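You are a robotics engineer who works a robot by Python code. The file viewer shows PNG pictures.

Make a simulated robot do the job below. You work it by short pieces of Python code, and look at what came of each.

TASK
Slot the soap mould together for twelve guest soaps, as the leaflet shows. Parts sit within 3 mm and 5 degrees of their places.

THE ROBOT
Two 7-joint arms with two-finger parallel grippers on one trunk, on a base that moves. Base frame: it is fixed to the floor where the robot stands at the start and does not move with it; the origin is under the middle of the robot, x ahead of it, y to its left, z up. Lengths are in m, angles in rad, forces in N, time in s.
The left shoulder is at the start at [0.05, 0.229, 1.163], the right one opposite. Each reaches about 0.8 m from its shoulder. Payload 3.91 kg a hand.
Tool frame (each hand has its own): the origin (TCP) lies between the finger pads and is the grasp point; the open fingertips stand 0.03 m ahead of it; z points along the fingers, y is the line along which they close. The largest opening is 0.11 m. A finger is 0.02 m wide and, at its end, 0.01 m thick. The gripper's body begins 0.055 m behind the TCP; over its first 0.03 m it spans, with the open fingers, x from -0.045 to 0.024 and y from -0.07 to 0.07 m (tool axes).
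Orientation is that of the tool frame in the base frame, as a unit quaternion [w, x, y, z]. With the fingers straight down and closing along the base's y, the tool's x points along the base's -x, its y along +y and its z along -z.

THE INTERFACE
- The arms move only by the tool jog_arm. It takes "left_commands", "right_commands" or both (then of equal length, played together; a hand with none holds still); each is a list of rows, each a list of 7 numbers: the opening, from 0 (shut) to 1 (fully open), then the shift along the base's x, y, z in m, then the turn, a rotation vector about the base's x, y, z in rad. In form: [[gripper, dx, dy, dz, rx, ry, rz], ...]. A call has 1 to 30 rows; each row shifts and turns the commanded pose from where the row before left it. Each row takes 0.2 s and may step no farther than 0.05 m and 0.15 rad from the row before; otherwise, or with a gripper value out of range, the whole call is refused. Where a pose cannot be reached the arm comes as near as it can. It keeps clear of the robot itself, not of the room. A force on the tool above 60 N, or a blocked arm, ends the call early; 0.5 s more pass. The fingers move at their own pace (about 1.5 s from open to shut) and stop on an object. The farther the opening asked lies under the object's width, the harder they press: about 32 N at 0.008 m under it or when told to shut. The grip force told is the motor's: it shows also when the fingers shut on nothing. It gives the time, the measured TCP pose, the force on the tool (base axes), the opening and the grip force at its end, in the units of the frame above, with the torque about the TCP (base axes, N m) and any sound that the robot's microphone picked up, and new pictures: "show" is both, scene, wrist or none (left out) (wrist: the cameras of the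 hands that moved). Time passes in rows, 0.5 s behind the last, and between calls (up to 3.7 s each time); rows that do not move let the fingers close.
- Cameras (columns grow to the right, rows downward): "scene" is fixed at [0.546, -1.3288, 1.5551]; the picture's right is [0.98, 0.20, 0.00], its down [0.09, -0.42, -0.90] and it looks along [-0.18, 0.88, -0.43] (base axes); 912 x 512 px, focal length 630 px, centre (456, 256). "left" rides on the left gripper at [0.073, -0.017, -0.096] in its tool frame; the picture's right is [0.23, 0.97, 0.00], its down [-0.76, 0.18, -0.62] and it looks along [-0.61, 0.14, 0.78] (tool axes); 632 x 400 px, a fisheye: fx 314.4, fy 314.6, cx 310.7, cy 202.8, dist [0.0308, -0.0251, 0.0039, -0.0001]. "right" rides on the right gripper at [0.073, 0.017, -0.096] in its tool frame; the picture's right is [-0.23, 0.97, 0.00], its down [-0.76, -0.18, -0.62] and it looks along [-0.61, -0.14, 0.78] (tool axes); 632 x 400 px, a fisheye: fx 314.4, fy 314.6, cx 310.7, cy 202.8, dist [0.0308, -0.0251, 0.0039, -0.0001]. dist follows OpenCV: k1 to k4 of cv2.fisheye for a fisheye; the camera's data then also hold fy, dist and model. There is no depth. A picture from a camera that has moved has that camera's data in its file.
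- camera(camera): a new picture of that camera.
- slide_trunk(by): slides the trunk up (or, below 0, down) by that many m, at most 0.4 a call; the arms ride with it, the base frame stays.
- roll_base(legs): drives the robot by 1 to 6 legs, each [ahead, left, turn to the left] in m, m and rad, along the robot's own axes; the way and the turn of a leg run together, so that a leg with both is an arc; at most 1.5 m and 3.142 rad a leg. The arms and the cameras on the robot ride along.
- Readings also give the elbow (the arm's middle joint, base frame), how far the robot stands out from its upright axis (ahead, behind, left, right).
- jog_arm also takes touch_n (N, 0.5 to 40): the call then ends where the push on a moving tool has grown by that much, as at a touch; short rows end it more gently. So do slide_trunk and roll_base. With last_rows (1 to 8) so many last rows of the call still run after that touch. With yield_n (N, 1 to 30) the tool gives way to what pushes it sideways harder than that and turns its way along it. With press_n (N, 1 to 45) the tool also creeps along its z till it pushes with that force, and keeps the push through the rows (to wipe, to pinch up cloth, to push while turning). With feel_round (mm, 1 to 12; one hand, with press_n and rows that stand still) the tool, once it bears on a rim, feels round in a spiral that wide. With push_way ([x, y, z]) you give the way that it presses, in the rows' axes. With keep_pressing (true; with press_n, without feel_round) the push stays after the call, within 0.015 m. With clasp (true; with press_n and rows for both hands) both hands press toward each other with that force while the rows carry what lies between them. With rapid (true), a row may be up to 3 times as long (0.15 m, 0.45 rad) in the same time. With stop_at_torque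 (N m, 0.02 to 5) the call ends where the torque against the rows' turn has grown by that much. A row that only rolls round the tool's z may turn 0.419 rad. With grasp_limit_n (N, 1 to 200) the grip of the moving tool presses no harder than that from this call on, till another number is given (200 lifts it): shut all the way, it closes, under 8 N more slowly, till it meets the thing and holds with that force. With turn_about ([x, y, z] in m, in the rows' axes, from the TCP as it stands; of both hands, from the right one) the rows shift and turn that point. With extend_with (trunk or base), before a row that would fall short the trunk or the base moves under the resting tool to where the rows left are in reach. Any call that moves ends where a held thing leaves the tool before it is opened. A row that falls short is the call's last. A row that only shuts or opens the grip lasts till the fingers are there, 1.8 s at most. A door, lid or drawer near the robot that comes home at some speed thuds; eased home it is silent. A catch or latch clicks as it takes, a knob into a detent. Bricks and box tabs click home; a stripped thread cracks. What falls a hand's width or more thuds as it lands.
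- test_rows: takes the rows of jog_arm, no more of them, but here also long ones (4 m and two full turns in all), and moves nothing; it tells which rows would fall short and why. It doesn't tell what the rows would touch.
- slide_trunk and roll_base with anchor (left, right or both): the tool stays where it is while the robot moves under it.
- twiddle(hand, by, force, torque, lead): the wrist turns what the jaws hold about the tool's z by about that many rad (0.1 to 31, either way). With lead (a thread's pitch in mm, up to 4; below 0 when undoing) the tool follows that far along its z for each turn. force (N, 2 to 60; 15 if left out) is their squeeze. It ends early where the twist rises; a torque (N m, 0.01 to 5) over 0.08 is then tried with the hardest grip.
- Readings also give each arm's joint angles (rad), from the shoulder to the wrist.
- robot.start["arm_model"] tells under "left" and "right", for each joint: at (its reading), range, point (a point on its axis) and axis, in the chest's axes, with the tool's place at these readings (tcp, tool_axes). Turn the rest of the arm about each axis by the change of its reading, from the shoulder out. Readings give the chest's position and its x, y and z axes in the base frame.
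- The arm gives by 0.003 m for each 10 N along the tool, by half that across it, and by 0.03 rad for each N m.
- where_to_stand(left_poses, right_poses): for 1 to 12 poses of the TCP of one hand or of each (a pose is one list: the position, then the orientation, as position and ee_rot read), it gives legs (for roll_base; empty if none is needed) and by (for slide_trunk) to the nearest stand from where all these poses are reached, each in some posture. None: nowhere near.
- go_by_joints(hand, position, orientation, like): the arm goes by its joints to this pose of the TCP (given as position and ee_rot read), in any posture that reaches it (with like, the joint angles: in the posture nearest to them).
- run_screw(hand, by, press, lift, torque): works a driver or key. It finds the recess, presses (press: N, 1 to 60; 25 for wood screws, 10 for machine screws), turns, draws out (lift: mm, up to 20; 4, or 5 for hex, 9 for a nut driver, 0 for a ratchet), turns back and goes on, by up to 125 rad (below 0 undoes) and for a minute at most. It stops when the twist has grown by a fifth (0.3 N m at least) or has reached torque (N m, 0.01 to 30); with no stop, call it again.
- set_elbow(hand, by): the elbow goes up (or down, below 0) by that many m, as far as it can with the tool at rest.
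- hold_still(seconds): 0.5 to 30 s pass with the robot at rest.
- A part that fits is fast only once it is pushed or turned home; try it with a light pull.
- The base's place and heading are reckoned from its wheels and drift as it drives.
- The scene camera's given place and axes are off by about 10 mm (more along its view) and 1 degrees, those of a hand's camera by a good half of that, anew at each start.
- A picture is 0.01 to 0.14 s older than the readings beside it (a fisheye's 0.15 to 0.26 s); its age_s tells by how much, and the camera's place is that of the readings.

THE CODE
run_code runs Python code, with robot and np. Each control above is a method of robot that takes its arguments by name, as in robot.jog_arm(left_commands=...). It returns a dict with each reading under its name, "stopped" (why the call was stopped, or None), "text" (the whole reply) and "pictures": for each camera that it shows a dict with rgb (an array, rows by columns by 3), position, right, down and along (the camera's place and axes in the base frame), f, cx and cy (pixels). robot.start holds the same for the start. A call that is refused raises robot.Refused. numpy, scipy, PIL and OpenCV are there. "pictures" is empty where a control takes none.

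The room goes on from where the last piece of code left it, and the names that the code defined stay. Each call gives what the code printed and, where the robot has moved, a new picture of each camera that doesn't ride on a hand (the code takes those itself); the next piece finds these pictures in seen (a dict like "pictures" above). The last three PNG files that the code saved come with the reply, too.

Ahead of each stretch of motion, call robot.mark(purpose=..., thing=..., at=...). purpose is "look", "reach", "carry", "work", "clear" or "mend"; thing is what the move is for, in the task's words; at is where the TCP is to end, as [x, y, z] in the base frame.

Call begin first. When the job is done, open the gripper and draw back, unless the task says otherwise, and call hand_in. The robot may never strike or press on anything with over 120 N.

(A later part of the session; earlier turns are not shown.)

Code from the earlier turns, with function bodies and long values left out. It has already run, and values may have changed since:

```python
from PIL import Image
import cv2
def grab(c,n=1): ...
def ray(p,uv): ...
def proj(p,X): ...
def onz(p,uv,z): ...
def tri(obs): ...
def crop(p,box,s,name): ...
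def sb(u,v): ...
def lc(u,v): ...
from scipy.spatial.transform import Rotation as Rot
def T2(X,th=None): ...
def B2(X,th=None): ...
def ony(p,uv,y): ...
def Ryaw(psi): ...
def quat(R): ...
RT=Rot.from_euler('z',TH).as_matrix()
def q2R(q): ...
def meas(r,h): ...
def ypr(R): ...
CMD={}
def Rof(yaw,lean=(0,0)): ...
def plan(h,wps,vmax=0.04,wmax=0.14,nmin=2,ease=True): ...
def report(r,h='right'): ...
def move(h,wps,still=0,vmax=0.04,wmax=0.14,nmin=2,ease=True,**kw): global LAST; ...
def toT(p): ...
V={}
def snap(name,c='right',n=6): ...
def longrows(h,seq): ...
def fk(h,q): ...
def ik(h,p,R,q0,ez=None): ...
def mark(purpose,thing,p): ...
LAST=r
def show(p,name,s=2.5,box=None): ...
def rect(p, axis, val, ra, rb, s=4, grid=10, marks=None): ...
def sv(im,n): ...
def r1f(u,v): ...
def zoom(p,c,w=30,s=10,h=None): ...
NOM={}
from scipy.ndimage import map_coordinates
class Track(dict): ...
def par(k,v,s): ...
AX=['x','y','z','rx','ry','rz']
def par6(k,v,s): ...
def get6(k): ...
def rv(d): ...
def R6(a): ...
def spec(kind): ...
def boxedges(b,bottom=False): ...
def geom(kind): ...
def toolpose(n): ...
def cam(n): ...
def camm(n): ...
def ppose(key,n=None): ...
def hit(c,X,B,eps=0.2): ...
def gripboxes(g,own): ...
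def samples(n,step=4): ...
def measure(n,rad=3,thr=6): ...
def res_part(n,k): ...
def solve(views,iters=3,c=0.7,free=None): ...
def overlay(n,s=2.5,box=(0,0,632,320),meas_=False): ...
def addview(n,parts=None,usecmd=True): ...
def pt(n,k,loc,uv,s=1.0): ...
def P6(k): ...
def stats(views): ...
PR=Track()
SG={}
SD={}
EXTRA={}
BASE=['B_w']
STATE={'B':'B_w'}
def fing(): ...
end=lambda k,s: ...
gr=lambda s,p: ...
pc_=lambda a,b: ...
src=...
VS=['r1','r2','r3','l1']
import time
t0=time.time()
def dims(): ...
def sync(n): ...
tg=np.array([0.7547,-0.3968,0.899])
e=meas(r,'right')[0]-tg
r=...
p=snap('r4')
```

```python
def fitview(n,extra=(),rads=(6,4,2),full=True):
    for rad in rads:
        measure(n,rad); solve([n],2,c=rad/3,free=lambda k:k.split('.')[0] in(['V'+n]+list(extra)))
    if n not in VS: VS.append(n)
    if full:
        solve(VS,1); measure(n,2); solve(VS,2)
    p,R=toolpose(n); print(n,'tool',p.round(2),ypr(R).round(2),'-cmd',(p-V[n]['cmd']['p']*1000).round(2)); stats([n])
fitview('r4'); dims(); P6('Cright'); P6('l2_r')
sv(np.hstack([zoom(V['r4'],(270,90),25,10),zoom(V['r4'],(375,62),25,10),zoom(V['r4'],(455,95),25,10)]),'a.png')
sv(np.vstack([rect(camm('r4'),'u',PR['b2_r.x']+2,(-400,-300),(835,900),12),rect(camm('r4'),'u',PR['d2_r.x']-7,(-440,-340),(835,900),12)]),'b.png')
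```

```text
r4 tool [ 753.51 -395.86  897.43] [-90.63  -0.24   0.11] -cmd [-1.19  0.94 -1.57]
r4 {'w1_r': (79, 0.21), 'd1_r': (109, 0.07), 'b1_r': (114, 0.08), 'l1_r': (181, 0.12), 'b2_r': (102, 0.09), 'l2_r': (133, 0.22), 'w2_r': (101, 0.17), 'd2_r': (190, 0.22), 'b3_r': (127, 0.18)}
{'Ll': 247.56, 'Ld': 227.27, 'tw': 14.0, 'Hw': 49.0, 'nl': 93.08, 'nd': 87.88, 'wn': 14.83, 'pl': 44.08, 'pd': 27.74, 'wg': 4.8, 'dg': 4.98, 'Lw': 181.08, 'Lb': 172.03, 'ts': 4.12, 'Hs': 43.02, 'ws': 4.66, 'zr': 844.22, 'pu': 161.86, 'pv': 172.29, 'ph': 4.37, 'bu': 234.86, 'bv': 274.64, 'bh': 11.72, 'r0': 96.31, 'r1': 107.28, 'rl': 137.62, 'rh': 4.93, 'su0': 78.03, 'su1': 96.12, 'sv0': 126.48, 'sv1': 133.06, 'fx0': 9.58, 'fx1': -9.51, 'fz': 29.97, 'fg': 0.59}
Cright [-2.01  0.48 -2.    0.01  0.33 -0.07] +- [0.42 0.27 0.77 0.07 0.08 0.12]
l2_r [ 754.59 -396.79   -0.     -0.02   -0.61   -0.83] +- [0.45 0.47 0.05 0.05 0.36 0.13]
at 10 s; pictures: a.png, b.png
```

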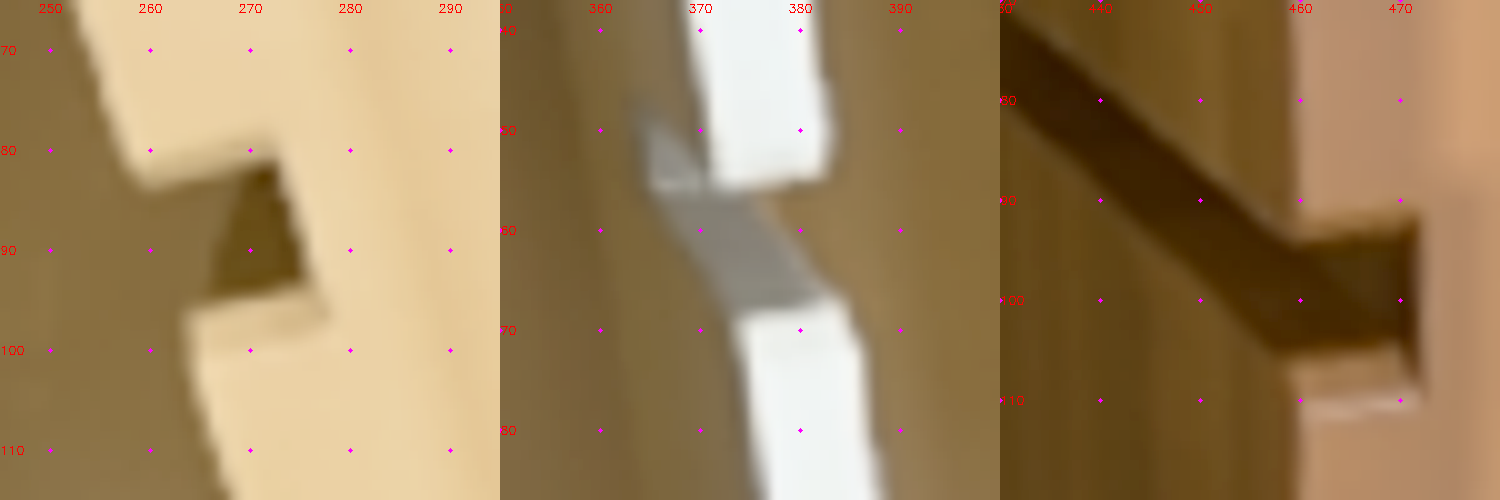

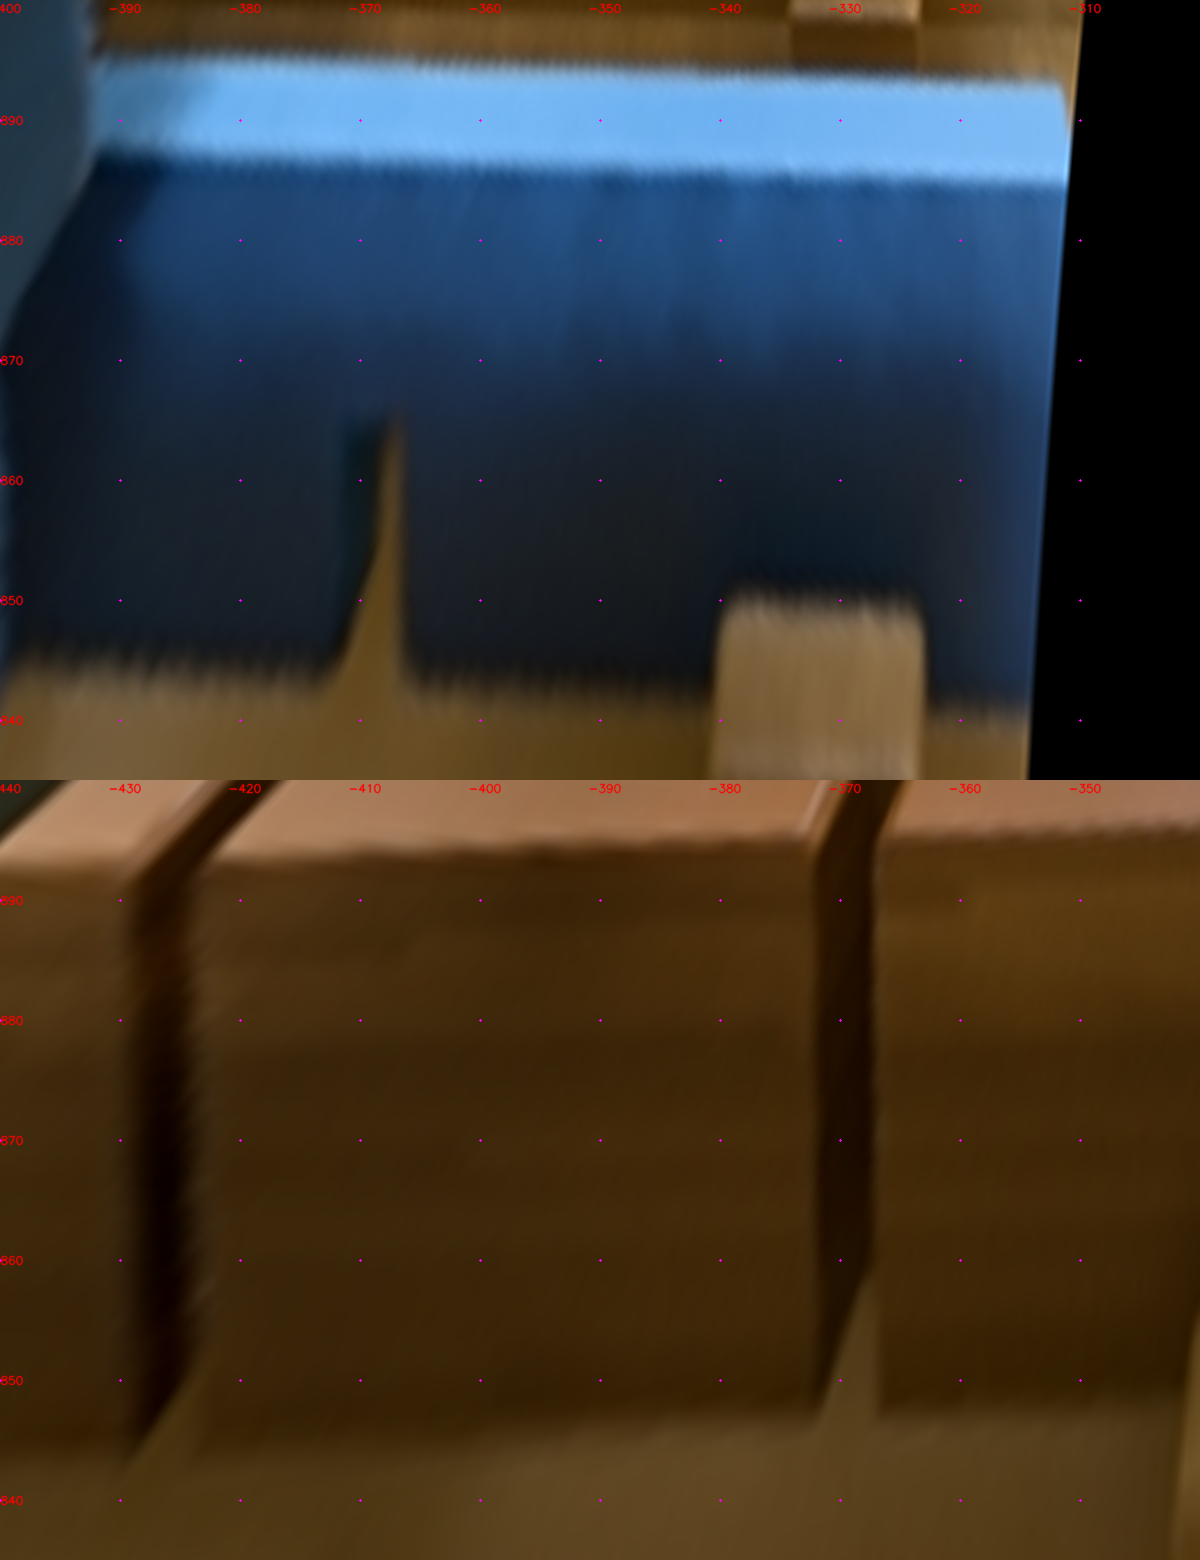

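```python
CMD['right'].update(p=np.array([0.7524,-0.3973,0.8973]),yaw=-90.53)
r=move('right',[dict(d=[0.0011,-0.0006,0.0005],dyaw=-0.15,gap=0.0)],nmin=1,ease=False,still=2)
print(r['text'])
```

```text
right p [ 752.4 -396.2  899.8] -cmd [-1.1  1.7  2. ] yaw,lean [-90.59  -0.14   0.18] cmdyaw -90.68 F [ 0.1 -0.8  0.3] T [ 0.03 -0.01 -0.02] gap 0.014 gf 32.0 
  J [1.388, 1.051, -1.546, 1.555, -1.662, 1.438, -1.056] chest [0.268, 0.0294, 1.1613] stopped None [('left_mean force', [-0.01, -0.07, -0.33]), ('right_mean force', [0.53, 0.21, -0.16]), ("right joints allow a turn about the tool's z of", [4.014, -1.92])]
clock: 10.2
left_position: [0.7029, 0.252, 1.0881]
left_ee_rot: [0.0, -0.117, 0.993, 0.001]
left_wrist_force: [0.4, 0.1, 0.4]
left_mean force: [-0.01, -0.07, -0.33]
left_torque: [0.01, -0.01, 0.0]
left_finger_gap: 0.1102
left_grasp_force: 0.1
left_joint angles: [1.77, 0.529, -1.477, 1.599, -1.389, 1.759, -2.046]
left_elbow: [0.495, 0.4618, 1.2204]
right_position: [0.8241, -0.2096, 0.8998]
right_ee_rot: [0.0, 0.623, 0.782, -0.002]
right_wrist_force: [0.3, -0.7, 0.3]
right_mean force: [0.53, 0.21, -0.16]
right_torque: [0.03, 0.0, -0.02]
right_finger_gap: 0.014
right_grasp_force: 32.0
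right_joint angles: [1.388, 1.051, -1.546, 1.555, -1.662, 1.438, -1.056]
right_elbow: [0.5945, -0.3963, 1.1308]
right joints allow a turn about the tool's z of: [4.014, -1.92]
trunk travel left (down, up): [-0.383, 0.12]
robot x, y, heading: [0.2666, 0.0281, 0.235]
stands out: [0.544, 0.295, 0.432, 0.549]
chest position: [0.268, 0.0294, 1.1613]
chest axes: [[0.9731, 0.2302, 0.0], [-0.2302, 0.9731, 0.0], [0.0, 0.0, 1.0]]
at 10 s; pictures: scene
```

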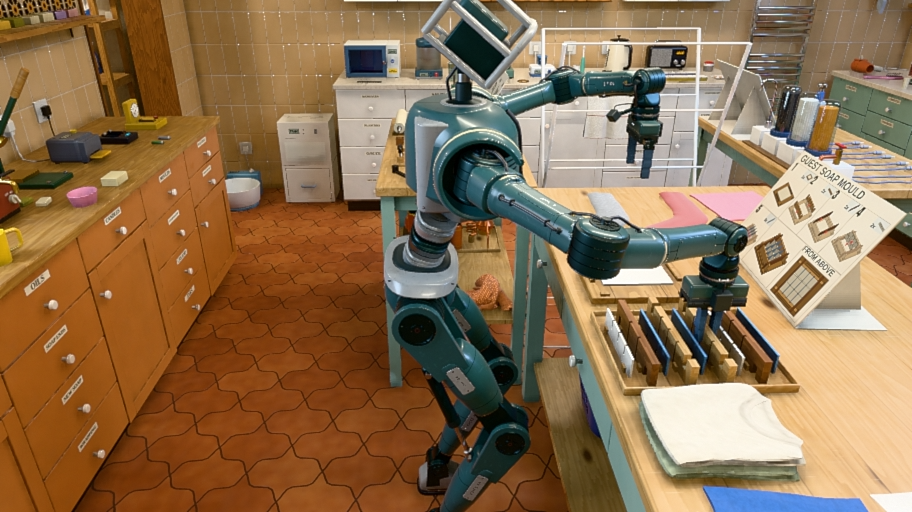

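```python
def hold(k,n):
    # new held pose key from the pose in the rack and the tool pose of view n
    p,R=ppose(STATE[k],n); tp,tR=toolpose(n); F=tR@Ryaw(-np.pi/2).T; a=F.T@(p-tp); A=F.T@R
    yaw=np.degrees(np.arctan2(A[1,0],A[0,0])); yaw=0 if abs(yaw)<90 else 180
    par6(k+'_h',[0,a[1],a[2],np.degrees(-A[1,2]),0,yaw],[.15,.4,.5,.4,.15,.1]); STATE[k]=k+'_h'; print('held',k,a.round(2),np.degrees(Rot.from_matrix(A@rv([0,0,-yaw])).as_rotvec()).round(2))
snap('r5'); addview('r5'); V['r5']['skip']=['l2_r']; fitview('r5',full=False); hold('l2','r5'); V['r5']['parts']=list(STATE.values()); fitview('r5',['l2_h']); P6('l2_h')
def lean_for(yaw,t): return np.array([np.sin(np.radians(yaw)),-np.cos(np.radians(yaw))])*t
lw=[dict(p=[0.615,0.165,1.01],yaw=-52,lean=lean_for(-52,25))]
print(Rof(-52,lean_for(-52,25)).round(2))
print(ik('left',np.array(lw[0]['p']),Rof(-52,lw[0]['lean']),np.array(LAST['left_joint angles'])))
lrows,lend=plan('left',lw)
rw=[dict(d=[0,0,0.03]),dict(p=[0.754,-0.385,0.965]),dict(p=[0.765,-0.27,0.972]),dict(p=[0.786,-0.12,0.962]),dict(p=[0.787,-0.073,0.936],yaw=-90.55)]
rrows,rend=plan('right',rw,vmax=0.03)
def pad(a,n): return a+[[a[-1][0],0,0,0,0,0,0]]*(n-len(a))
print(len(lrows),len(rrows)); print(robot.test_rows(left_commands=pad(lrows,len(rrows)),right_commands=rrows)['text'])
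print((np.cumsum(np.array(rrows)[:,1:4],0)@RT+CMD['right']['p']).round(4))
```

```text
r5 pose [ 753.3 -396.7  899.8] [-90.54  -0.19   0.12] cam-read [ 1.8 -0.9 -0.1] mean-cmd [-0.2  1.2  2. ]
r5 tool [ 754.08 -397.26  898.32] [-90.68  -0.25   0.09] -cmd [0.58 0.64 0.52]
r5 {'w1_r': (81, 0.21), 'd1_r': (109, 0.07), 'b1_r': (117, 0.08), 'l1_r': (187, 0.11), 'b2_r': (112, 0.11), 'w2_r': (143, 0.18), 'd2_r': (193, 0.22), 'b3_r': (130, 0.19)}
held l2 [  0.59   0.71 -54.1 ] [ 0.24 -0.69 -0.15]
r5 tool [ 753.82 -397.03  898.77] [-90.65  -0.24   0.09] -cmd [0.32 0.87 0.97]
r5 {'w1_r': (80, 0.22), 'd1_r': (109, 0.07), 'b1_r': (116, 0.09), 'l1_r': (186, 0.1), 'b2_r': (111, 0.08), 'l2_h': (104, 0.11), 'w2_r': (142, 0.17), 'd2_r': (193, 0.21), 'b3_r': (130, 0.16)}
l2_h [ -0.1    0.8  -54.12   0.16  -0.09  -0.01] +- [0.12 0.29 0.42 0.25 0.13 0.08]
[[-0.56  0.79  0.26]
 [ 0.71  0.62 -0.33]
 [-0.42 -0.   -0.91]]
(array([ 1.59845762,  1.31361559, -1.51010255,  2.42905426, -1.59611629,  1.1967631 , -2.91255505]), np.float64(0.0001325259634400798), array([0.41729028, 0.48923788, 1.16527132]))
9 15
every row is in reach
[[ 0.7535 -0.3979  0.9092]
 [ 0.7535 -0.3969  0.9376]
 [ 0.7539 -0.3869  0.9638]
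 [ 0.7559 -0.3591  0.9688]
 [ 0.7586 -0.3309  0.9706]
 [ 0.7615 -0.3026  0.9716]
 [ 0.7645 -0.2743  0.972 ]
 [ 0.7682 -0.2461  0.9718]
 [ 0.7728 -0.218   0.9708]
 [ 0.7777 -0.19    0.9693]
 [ 0.7821 -0.162   0.967 ]
 [ 0.7852 -0.1339  0.9639]
 [ 0.7864 -0.1063  0.9577]
 [ 0.7869 -0.0822  0.9426]
 [ 0.787  -0.073   0.936 ]]
at 10 s; pictures: scene
```

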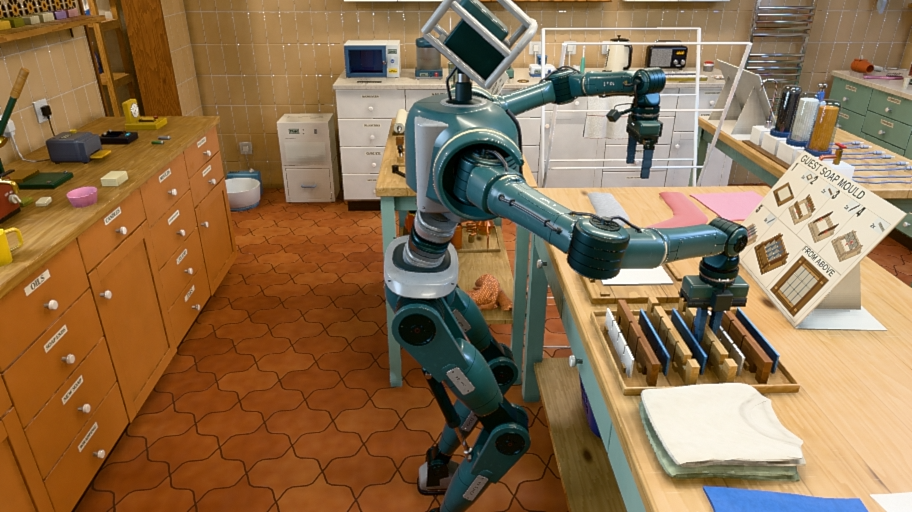

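```python
lw=[dict(p=[0.615,0.165,1.01],yaw=-48,lean=lean_for(-52,25))]
lrows,lend=plan('left',lw)
mark('carry','light side wall',[0.787,-0.073,0.917])
r=robot.jog_arm(left_commands=pad(lrows,len(rrows)),right_commands=rrows); LAST=r
CMD['left']=lend; CMD['right']=rend; report(r); report(r,'left')
snap('r6'); addview('r6'); snap('l6','left'); addview('l6'); V['l6']['rview']='r6'
sv(overlay('r6'),'a.png'); sv(overlay('l6')[::-1,::-1],'b.png')
```

```text
right p [ 757.4 -360.2  968.9] -cmd [ -29.6 -287.2   32.9] yaw,lean [-90.59  -0.23   0.11] cmdyaw -90.55 F [ 0.5 -0.1 -0.5] T [ 0.01 -0.02  0.  ] gap 0.0 gf 22.3 
  J [1.51, 1.0, -1.504, 1.611, -1.606, 1.592, -0.956] chest [0.2689, 0.0304, 1.1642] stopped stopped in row 5 (right hand): the held thing left the tool; the commanded pose is now the measured one [("left joints allow a turn about the tool's z of", [0.524, -5.411]), ("right joints allow a turn about the tool's z of", [3.84, -1.92]), ('stopped in row 5 (right hand)', 'the held thing left the tool; the commanded pose is now the measured one')]
left p [ 680.4  121.1 1052.1] -cmd [ 65.4 -43.9  42.1] yaw,lean [-23.89  -9.59  -7.55] cmdyaw -48.0 F [-1.1 -0.  -0.5] T [ 0.02 -0.03  0.01] gap 0.1102 gf 0.0 
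  J [1.644, 0.883, -1.408, 2.065, -1.487, 1.534, -2.361] chest [0.2689, 0.0304, 1.1642] stopped stopped in row 5 (right hand): the held thing left the tool; the commanded pose is now the measured one [("left joints allow a turn about the tool's z of", [0.524, -5.411]), ("right joints allow a turn about the tool's z of", [3.84, -1.92]), ('stopped in row 5 (right hand)', 'the held thing left the tool; the commanded pose is now the measured one')]
r6 pose [ 757.1 -360.4  968.6] [-90.59  -0.18   0.1 ] cam-read [-0.6 -0.5 -0.5] mean-cmd [ -29.9 -287.4   32.6]
l6 pose [ 680.5  121.  1052.1] [-23.86  -9.61  -7.54] cam-read [ 0.3 -0.2  0. ] mean-cmd [ 65.5 -44.   42.1]
at 12 s; pictures: scene, a.png, b.png
```

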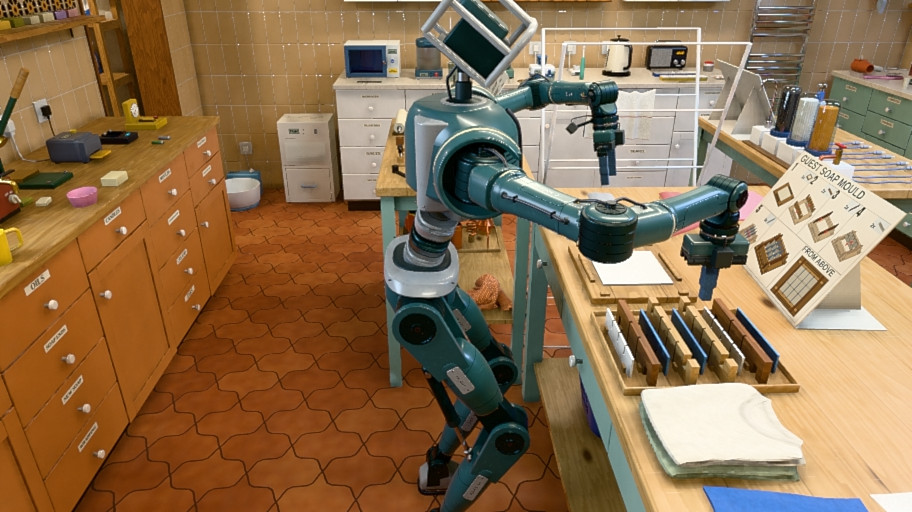

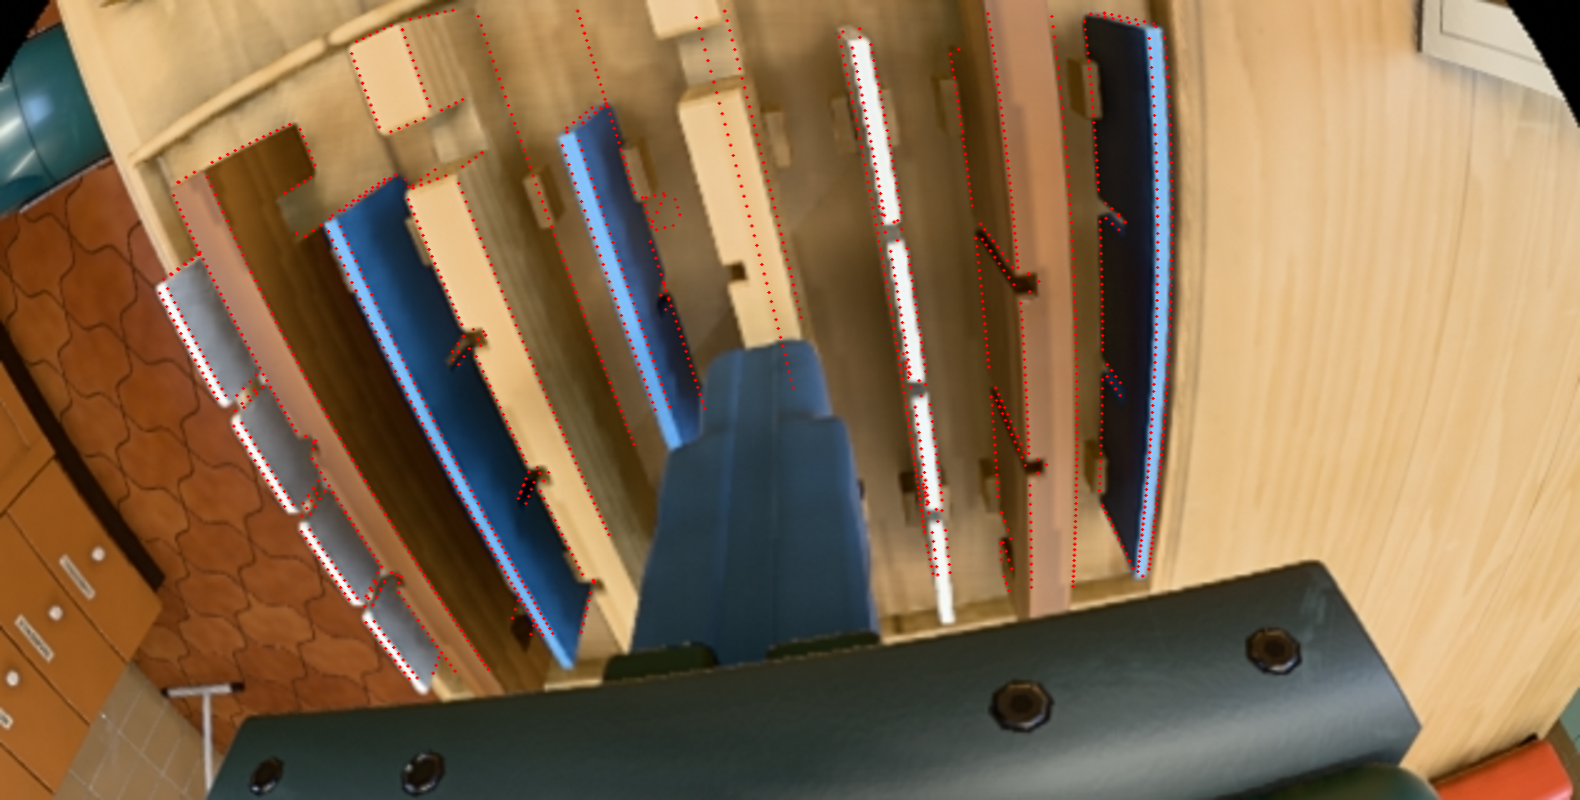

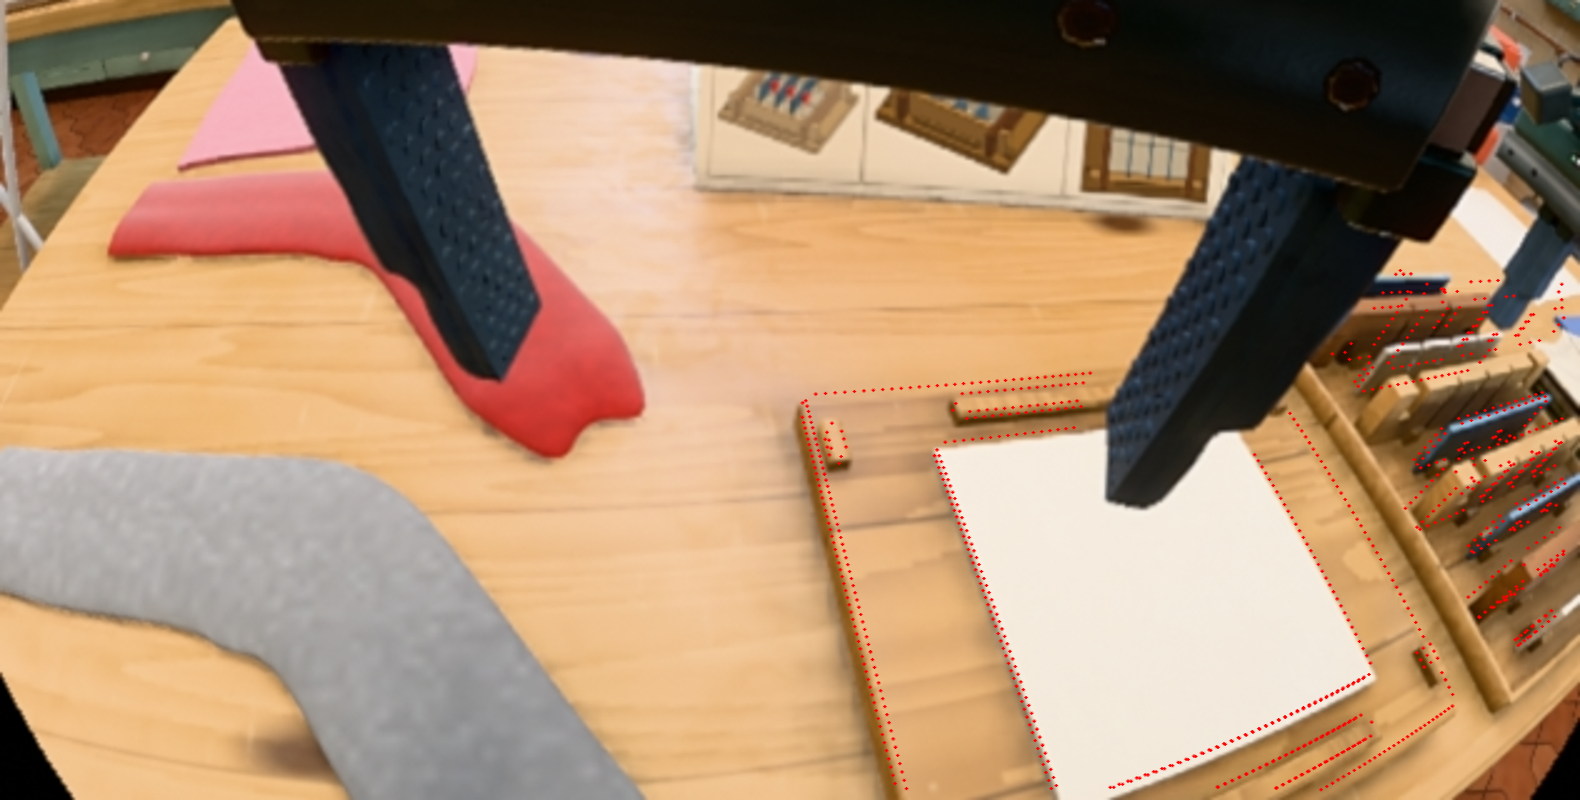

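```python
print(r['text']); print(np.array(rrows)[:5].round(4))
STATE['l2']='l2_r2'; par6('l2_r2',get6('l2_r'),[3,5,3,1,1,1])
for n in['r6','l6']: V[n]['parts']=list(STATE.values())
fitview('r6',['l2_r2']); fitview('l6'); P6('l2_r'); P6('l2_r2'); P6('B_w'); dims()
show(V['r5'],'a.png',2.5,(0,0,632,320))
s=grab('scene',4); crop(s,(555,225,815,410),5,'b.png')
```

```text
clock: 11.6
left_position: [0.6333, 0.2766, 1.0521]
left_ee_rot: [0.089, 0.09, 0.99, -0.058]
left_wrist_force: [-1.1, -0.3, -0.5]
left_torque: [0.03, -0.02, 0.01]
left_finger_gap: 0.1102
left_grasp_force: 0.0
left_joint angles: [1.644, 0.883, -1.408, 2.065, -1.487, 1.534, -2.361]
left_elbow: [0.4185, 0.5348, 1.1809]
right_position: [0.8205, -0.1734, 0.9689]
right_ee_rot: [0.001, 0.623, 0.782, -0.002]
right_wrist_force: [0.5, 0.0, -0.5]
right_torque: [0.01, -0.02, 0.0]
right_finger_gap: 0.0
right_grasp_force: 22.3
right_joint angles: [1.51, 1.0, -1.504, 1.611, -1.606, 1.592, -0.956]
right_elbow: [0.6059, -0.3826, 1.1555]
left joints allow a turn about the tool's z of: [0.524, -5.411]
right joints allow a turn about the tool's z of: [3.84, -1.92]
trunk travel left (down, up): [-0.384, 0.119]
robot x, y, heading: [0.2666, 0.0281, 0.235]
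stands out: [0.547, 0.295, 0.518, 0.542]
chest position: [0.2689, 0.0304, 1.1642]
chest axes: [[0.9732, 0.2301, -0.0001], [-0.2301, 0.9732, 0.0004], [0.0002, -0.0004, 1.0]]
stopped in row 5 (right hand): the held thing left the tool; the commanded pose is now the measured one
[[ 0.      0.      0.      0.0114  0.      0.      0.    ]
 [ 0.     -0.0002  0.0009  0.0284  0.      0.      0.    ]
 [ 0.     -0.002   0.0099  0.0263  0.      0.      0.    ]
 [ 0.     -0.0045  0.0274  0.005   0.      0.      0.    ]
 [ 0.     -0.004   0.0281  0.0018  0.      0.      0.    ]]
r6 tool [ 757.33 -359.97  968.97] [-90.61  -0.28   0.03] -cmd [ -29.67 -286.97   32.97]
r6 {'w1_r': (110, 0.17), 'd1_r': (134, 0.09), 'b1_r': (125, 0.12), 'l1_r': (152, 0.14), 'b2_r': (79, 0.06), 'l2_r2': (74, 0.11), 'w2_r': (162, 0.17), 'd2_r': (163, 0.21), 'b3_r': (175, 0.14)}
l6 tool [ 681.11  121.14 1052.19] [-23.8   -9.62  -7.66] -cmd [ 66.11 -43.86  42.19]
l6 {'B_w': (362, 0.29), 'w1_r': (16, 0.17), 'd1_r': (34, 0.46), 'b1_r': (30, 0.29), 'l1_r': (65, 0.6), 'b2_r': (40, 0.35), 'l2_r2': (73, 0.3), 'w2_r': (22, 0.17), 'd2_r': (30, 0.33), 'b3_r': (10, 0.43)}
l2_r [ 754.41 -396.39    0.     -0.03   -0.62   -0.76] +- [0.4  0.34 0.05 0.05 0.36 0.09]
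l2_r2 [ 754.69 -395.99    0.      0.12   -0.27   -0.5 ] +- [0.57 0.42 0.41 0.25 0.58 0.17]
B_w [698.74 -71.97 861.51   0.     0.    -0.71] +- [0.57 0.6  0.96 0.05 0.05 0.14]
{'Ll': 247.28, 'Ld': 226.81, 'tw': 13.98, 'Hw': 49.03, 'nl': 92.8, 'nd': 87.69, 'wn': 14.74, 'pl': 43.97, 'pd': 27.69, 'wg': 4.74, 'dg': 4.99, 'Lw': 180.75, 'Lb': 171.76, 'ts': 4.1, 'Hs': 43.04, 'ws': 4.64, 'zr': 844.83, 'pu': 163.17, 'pv': 172.98, 'ph': 4.37, 'bu': 236.08, 'bv': 274.48, 'bh': 9.65, 'r0': 96.45, 'r1': 107.38, 'rl': 137.93, 'rh': 5.49, 'su0': 78.54, 'su1': 96.12, 'sv0': 126.28, 'sv1': 133.14, 'fx0': 9.58, 'fx1': -9.52, 'fz': 29.98, 'fg': 0.65}
at 12 s; pictures: a.png, b.png
```

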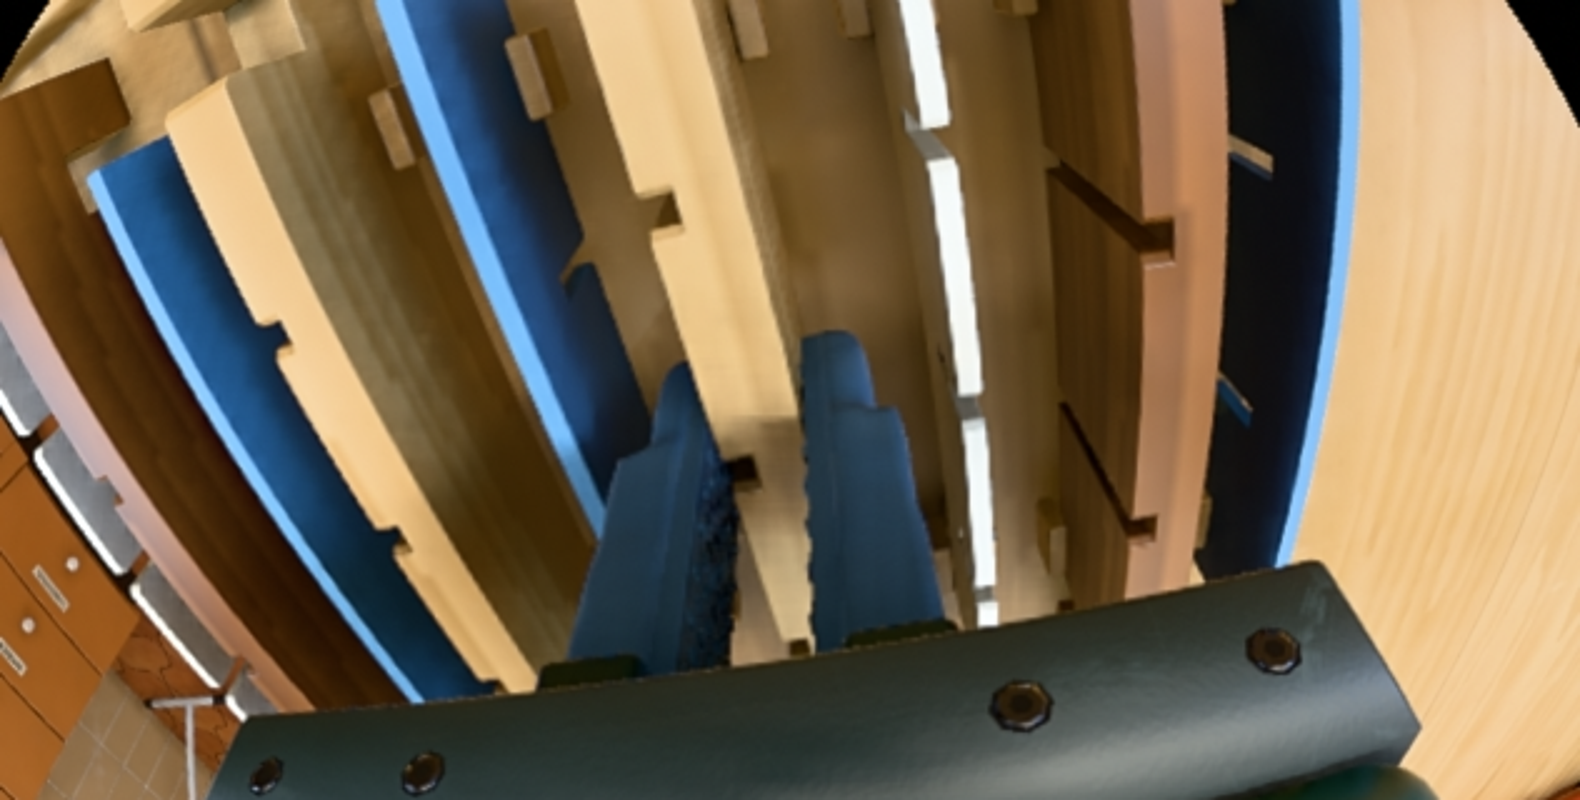

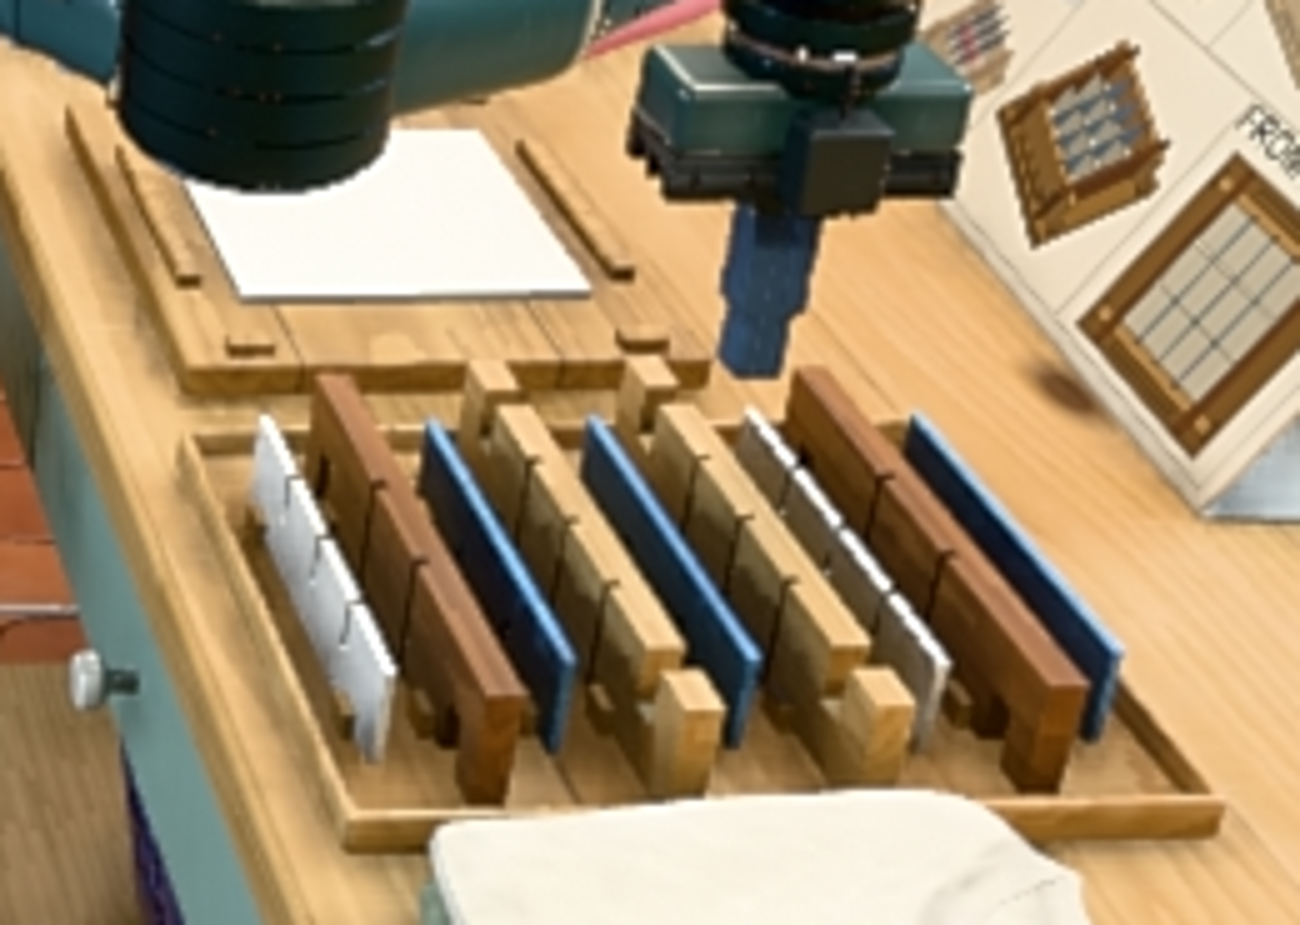

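```python
sync('r6'); sync('l6'); CMD['left']['lean']=ypr(toolpose('l6')[1])[1:]; CMD['right']['lean']=np.array([-0.24,0.07])
tg=np.array([0.7544,-0.3962,0.8855])
mark('mend','light side wall',tg)
r=move('right',[dict(p=[tg[0]+0.001,tg[1]+0.012,0.96],gap=0.024),dict(p=[tg[0],tg[1],0.937],yaw=-90.62,lean=[0,0]),dict(p=tg)],vmax=0.014)
snap('r7'); addview('r7'); fitview('r7'); P6('l2_r2')
```

```text
right p [ 755.3 -394.7  885.8] -cmd [0.9 1.5 0.3] yaw,lean [-90.59  -0.23   0.11] cmdyaw -90.62 F [-0.  -0.2 -0.2] T [0.03 0.02 0.02] gap 0.024 gf 0.1 
  J [1.353, 1.035, -1.545, 1.536, -1.681, 1.408, -1.056] chest [0.2687, 0.0308, 1.1642] stopped None [("right joints allow a turn about the tool's z of", [4.014, -1.92])]
r7 pose [ 755.7 -395.2  885.4] [-90.62  -0.23   0.12] cam-read [ 0.7 -1.  -0.9] mean-cmd [ 1.3  1.  -0.1]
r7 tool [ 755.3  -394.73  887.28] [-90.65  -0.24   0.16] -cmd [0.9  1.47 1.78]
r7 {'w1_r': (64, 0.17), 'd1_r': (91, 0.07), 'b1_r': (106, 0.09), 'l1_r': (191, 0.13), 'b2_r': (112, 0.08), 'l2_r2': (135, 0.11), 'w2_r': (100, 0.19), 'd2_r': (194, 0.21), 'b3_r': (118, 0.17)}
l2_r2 [ 755.06 -396.18   -0.33    0.18   -0.74   -0.61] +- [0.44 0.37 0.21 0.19 0.43 0.1 ]
at 14 s; pictures: scene
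```

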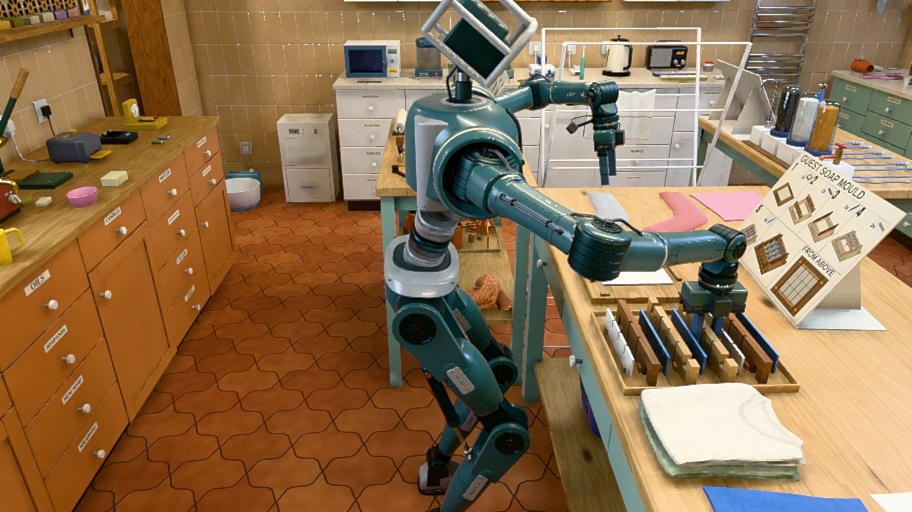

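```python
r=move('right',[dict(gap=0.0)],nmin=1,ease=False)
mark('carry','light side wall',[0.787,-0.073,0.904])
r=move('right',[dict(d=[0,0,0.015])],vmax=0.005,ease=False,touch_n=12)
p=snap('r8'); show(p,'a.png',2,(0,0,632,320))
```

```text
right p [ 755.2 -394.6  885.8] -cmd [0.8 1.6 0.3] yaw,lean [-90.59  -0.23   0.11] cmdyaw -90.62 F [0. 0. 0.] T [ 0.01 -0.02  0.  ] gap 0.0138 gf 32.3 
  J [1.351, 1.035, -1.545, 1.536, -1.681, 1.408, -1.056] chest [0.2686, 0.0308, 1.1642] stopped None [('left_mean force', [0.46, 0.13, 0.25]), ('right_mean force', [-0.42, -0.01, 0.21]), ("right joints allow a turn about the tool's z of", [4.014, -1.92])]
right p [ 754.1 -395.2  901.7] -cmd [-0.3  1.   1.2] yaw,lean [-90.59  -0.23   0.11] cmdyaw -90.62 F [-0.1  0.6 -1.1] T [-0.01  0.01 -0.01] gap 0.0138 gf 31.7 
  J [1.375, 1.049, -1.531, 1.555, -1.67, 1.445, -1.054] chest [0.2688, 0.0308, 1.1642] stopped None [("right joints allow a turn about the tool's z of", [4.014, -1.92])]
at 15 s; pictures: scene, a.png
```

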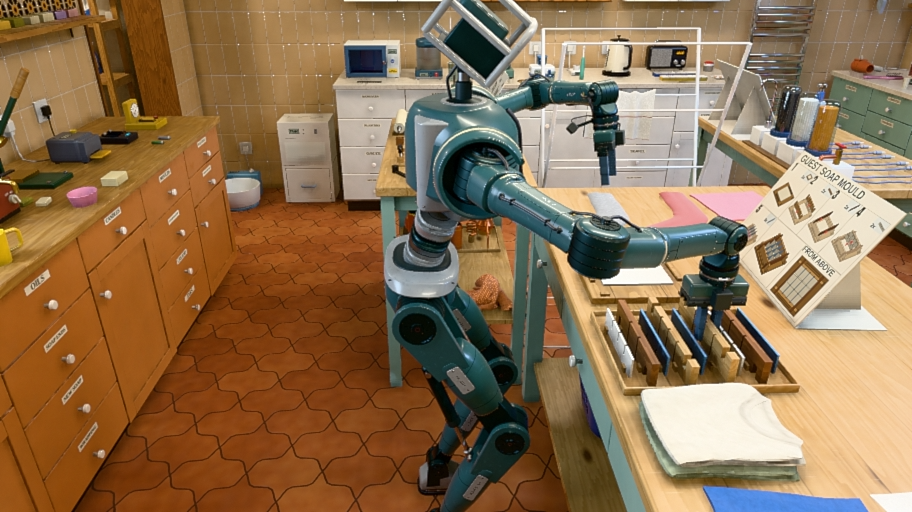

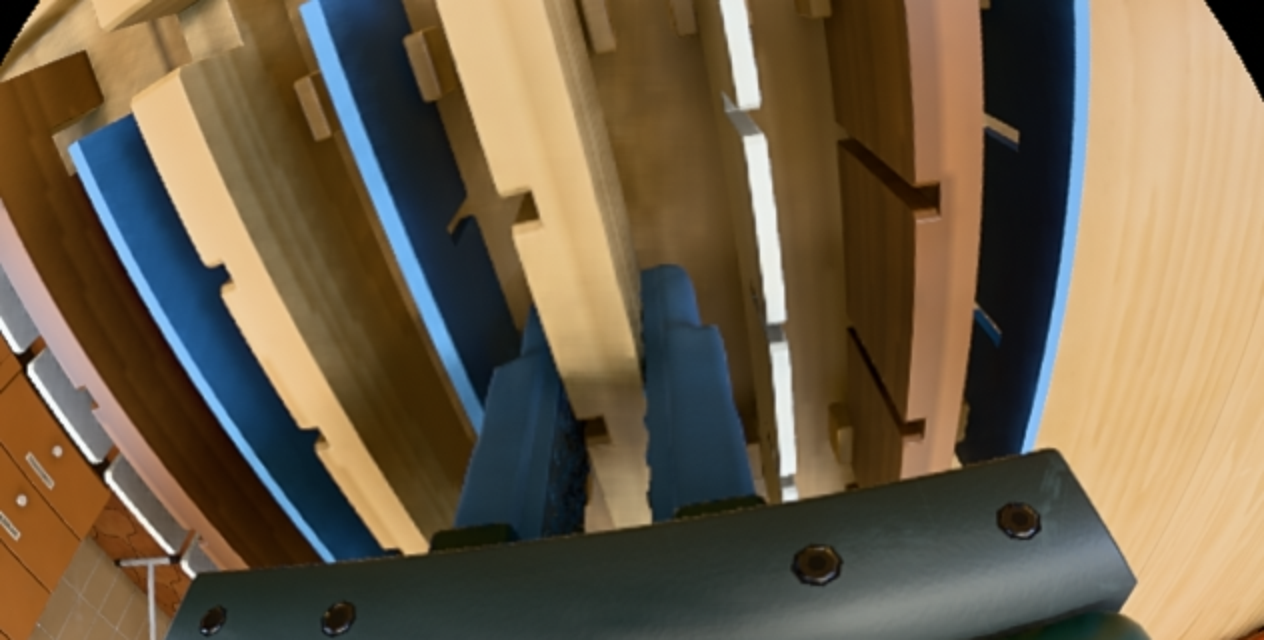

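```python
hold('l2','r7'); addview('r8'); fitview('r8',['l2_h']); P6('l2_h')
lrows,lend=plan('left',lw,vmax=0.02,wmax=0.07)
rw=[dict(d=[0,0,0.025]),dict(p=[0.755,-0.383,0.952]),dict(p=[0.765,-0.27,0.958]),dict(p=[0.786,-0.12,0.950]),dict(p=[0.787,-0.073,0.920],yaw=-90.68)]
rrows,rend=plan('right',rw,vmax=0.024)
r=robot.jog_arm(left_commands=pad(lrows,len(rrows)),right_commands=rrows); LAST=r
CMD['left']=lend; CMD['right']=rend; report(r); report(r,'left')
snap('r9'); addview('r9'); snap('l9','left'); addview('l9'); V['l9']['rview']='r9'
sv(overlay('r9'),'a.png'); sv(overlay('l9')[::-1,::-1],'b.png')
```

```text
held l2 [ -0.11  -1.28 -43.41] [ 0.43 -0.89  0.03]
r8 pose [ 753.3 -395.8  901.1] [-90.59  -0.23   0.11] cam-read [-1.6 -1.2 -1.3] mean-cmd [-1.1  0.4  0.6]
r8 tool [ 754.08 -396.05  898.15] [-90.54  -0.21   0.29] -cmd [-0.32  0.15 -2.35]
r8 {'w1_r': (54, 1.6), 'd1_r': (46, 1.06), 'b1_r': (40, 0.87), 'l1_r': (104, 0.5), 'b2_r': (85, 0.59), 'l2_h': (116, 0.15), 'w2_r': (130, 0.18), 'd2_r': (192, 0.26), 'b3_r': (130, 0.17)}
l2_h [ -0.09  -1.32 -42.55   0.4   -0.08  -0.05] +- [0.12 0.28 0.42 0.22 0.12 0.08]
right p [785.1 -74.  920.6] -cmd [-1.9 -1.   0.6] yaw,lean [-90.59  -0.23   0.11] cmdyaw -90.68 F [-0.4 -0.7 -0.5] T [0.   0.01 0.  ] gap 0.0138 gf 32.3 
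  J [1.449, 0.253, -1.557, 1.306, -1.681, 1.529, -0.51] chest [0.2688, 0.0309, 1.1637] stopped None [("left joints allow a turn about the tool's z of", [0.175, -5.76]), ("right joints allow a turn about the tool's z of", [3.491, -2.443])]
left p [ 614.3  164.2 1010.5] -cmd [-0.7 -0.8  0.5] yaw,lean [-48.18 -19.68 -15.16] cmdyaw -48.0 F [-0.4  0.4  0.1] T [0.   0.06 0.01] gap 0.1102 gf 0.0 
  J [1.471, 1.309, -1.389, 2.429, -1.616, 1.222, -2.847] chest [0.2688, 0.0309, 1.1637] stopped None [("left joints allow a turn about the tool's z of", [0.175, -5.76]), ("right joints allow a turn about the tool's z of", [3.491, -2.443])]
r9 pose [785.4 -73.8 920.6] [-90.61  -0.22   0.08] cam-read [0.6 0.5 0.1] mean-cmd [-1.6 -0.8  0.6]
l9 pose [ 614.6  163.8 1009.5] [-48.16 -19.68 -15.15] cam-read [ 0.6 -0.9 -1.9] mean-cmd [-0.4 -1.2 -0.5]
at 19 s; pictures: scene, a.png, b.png
```

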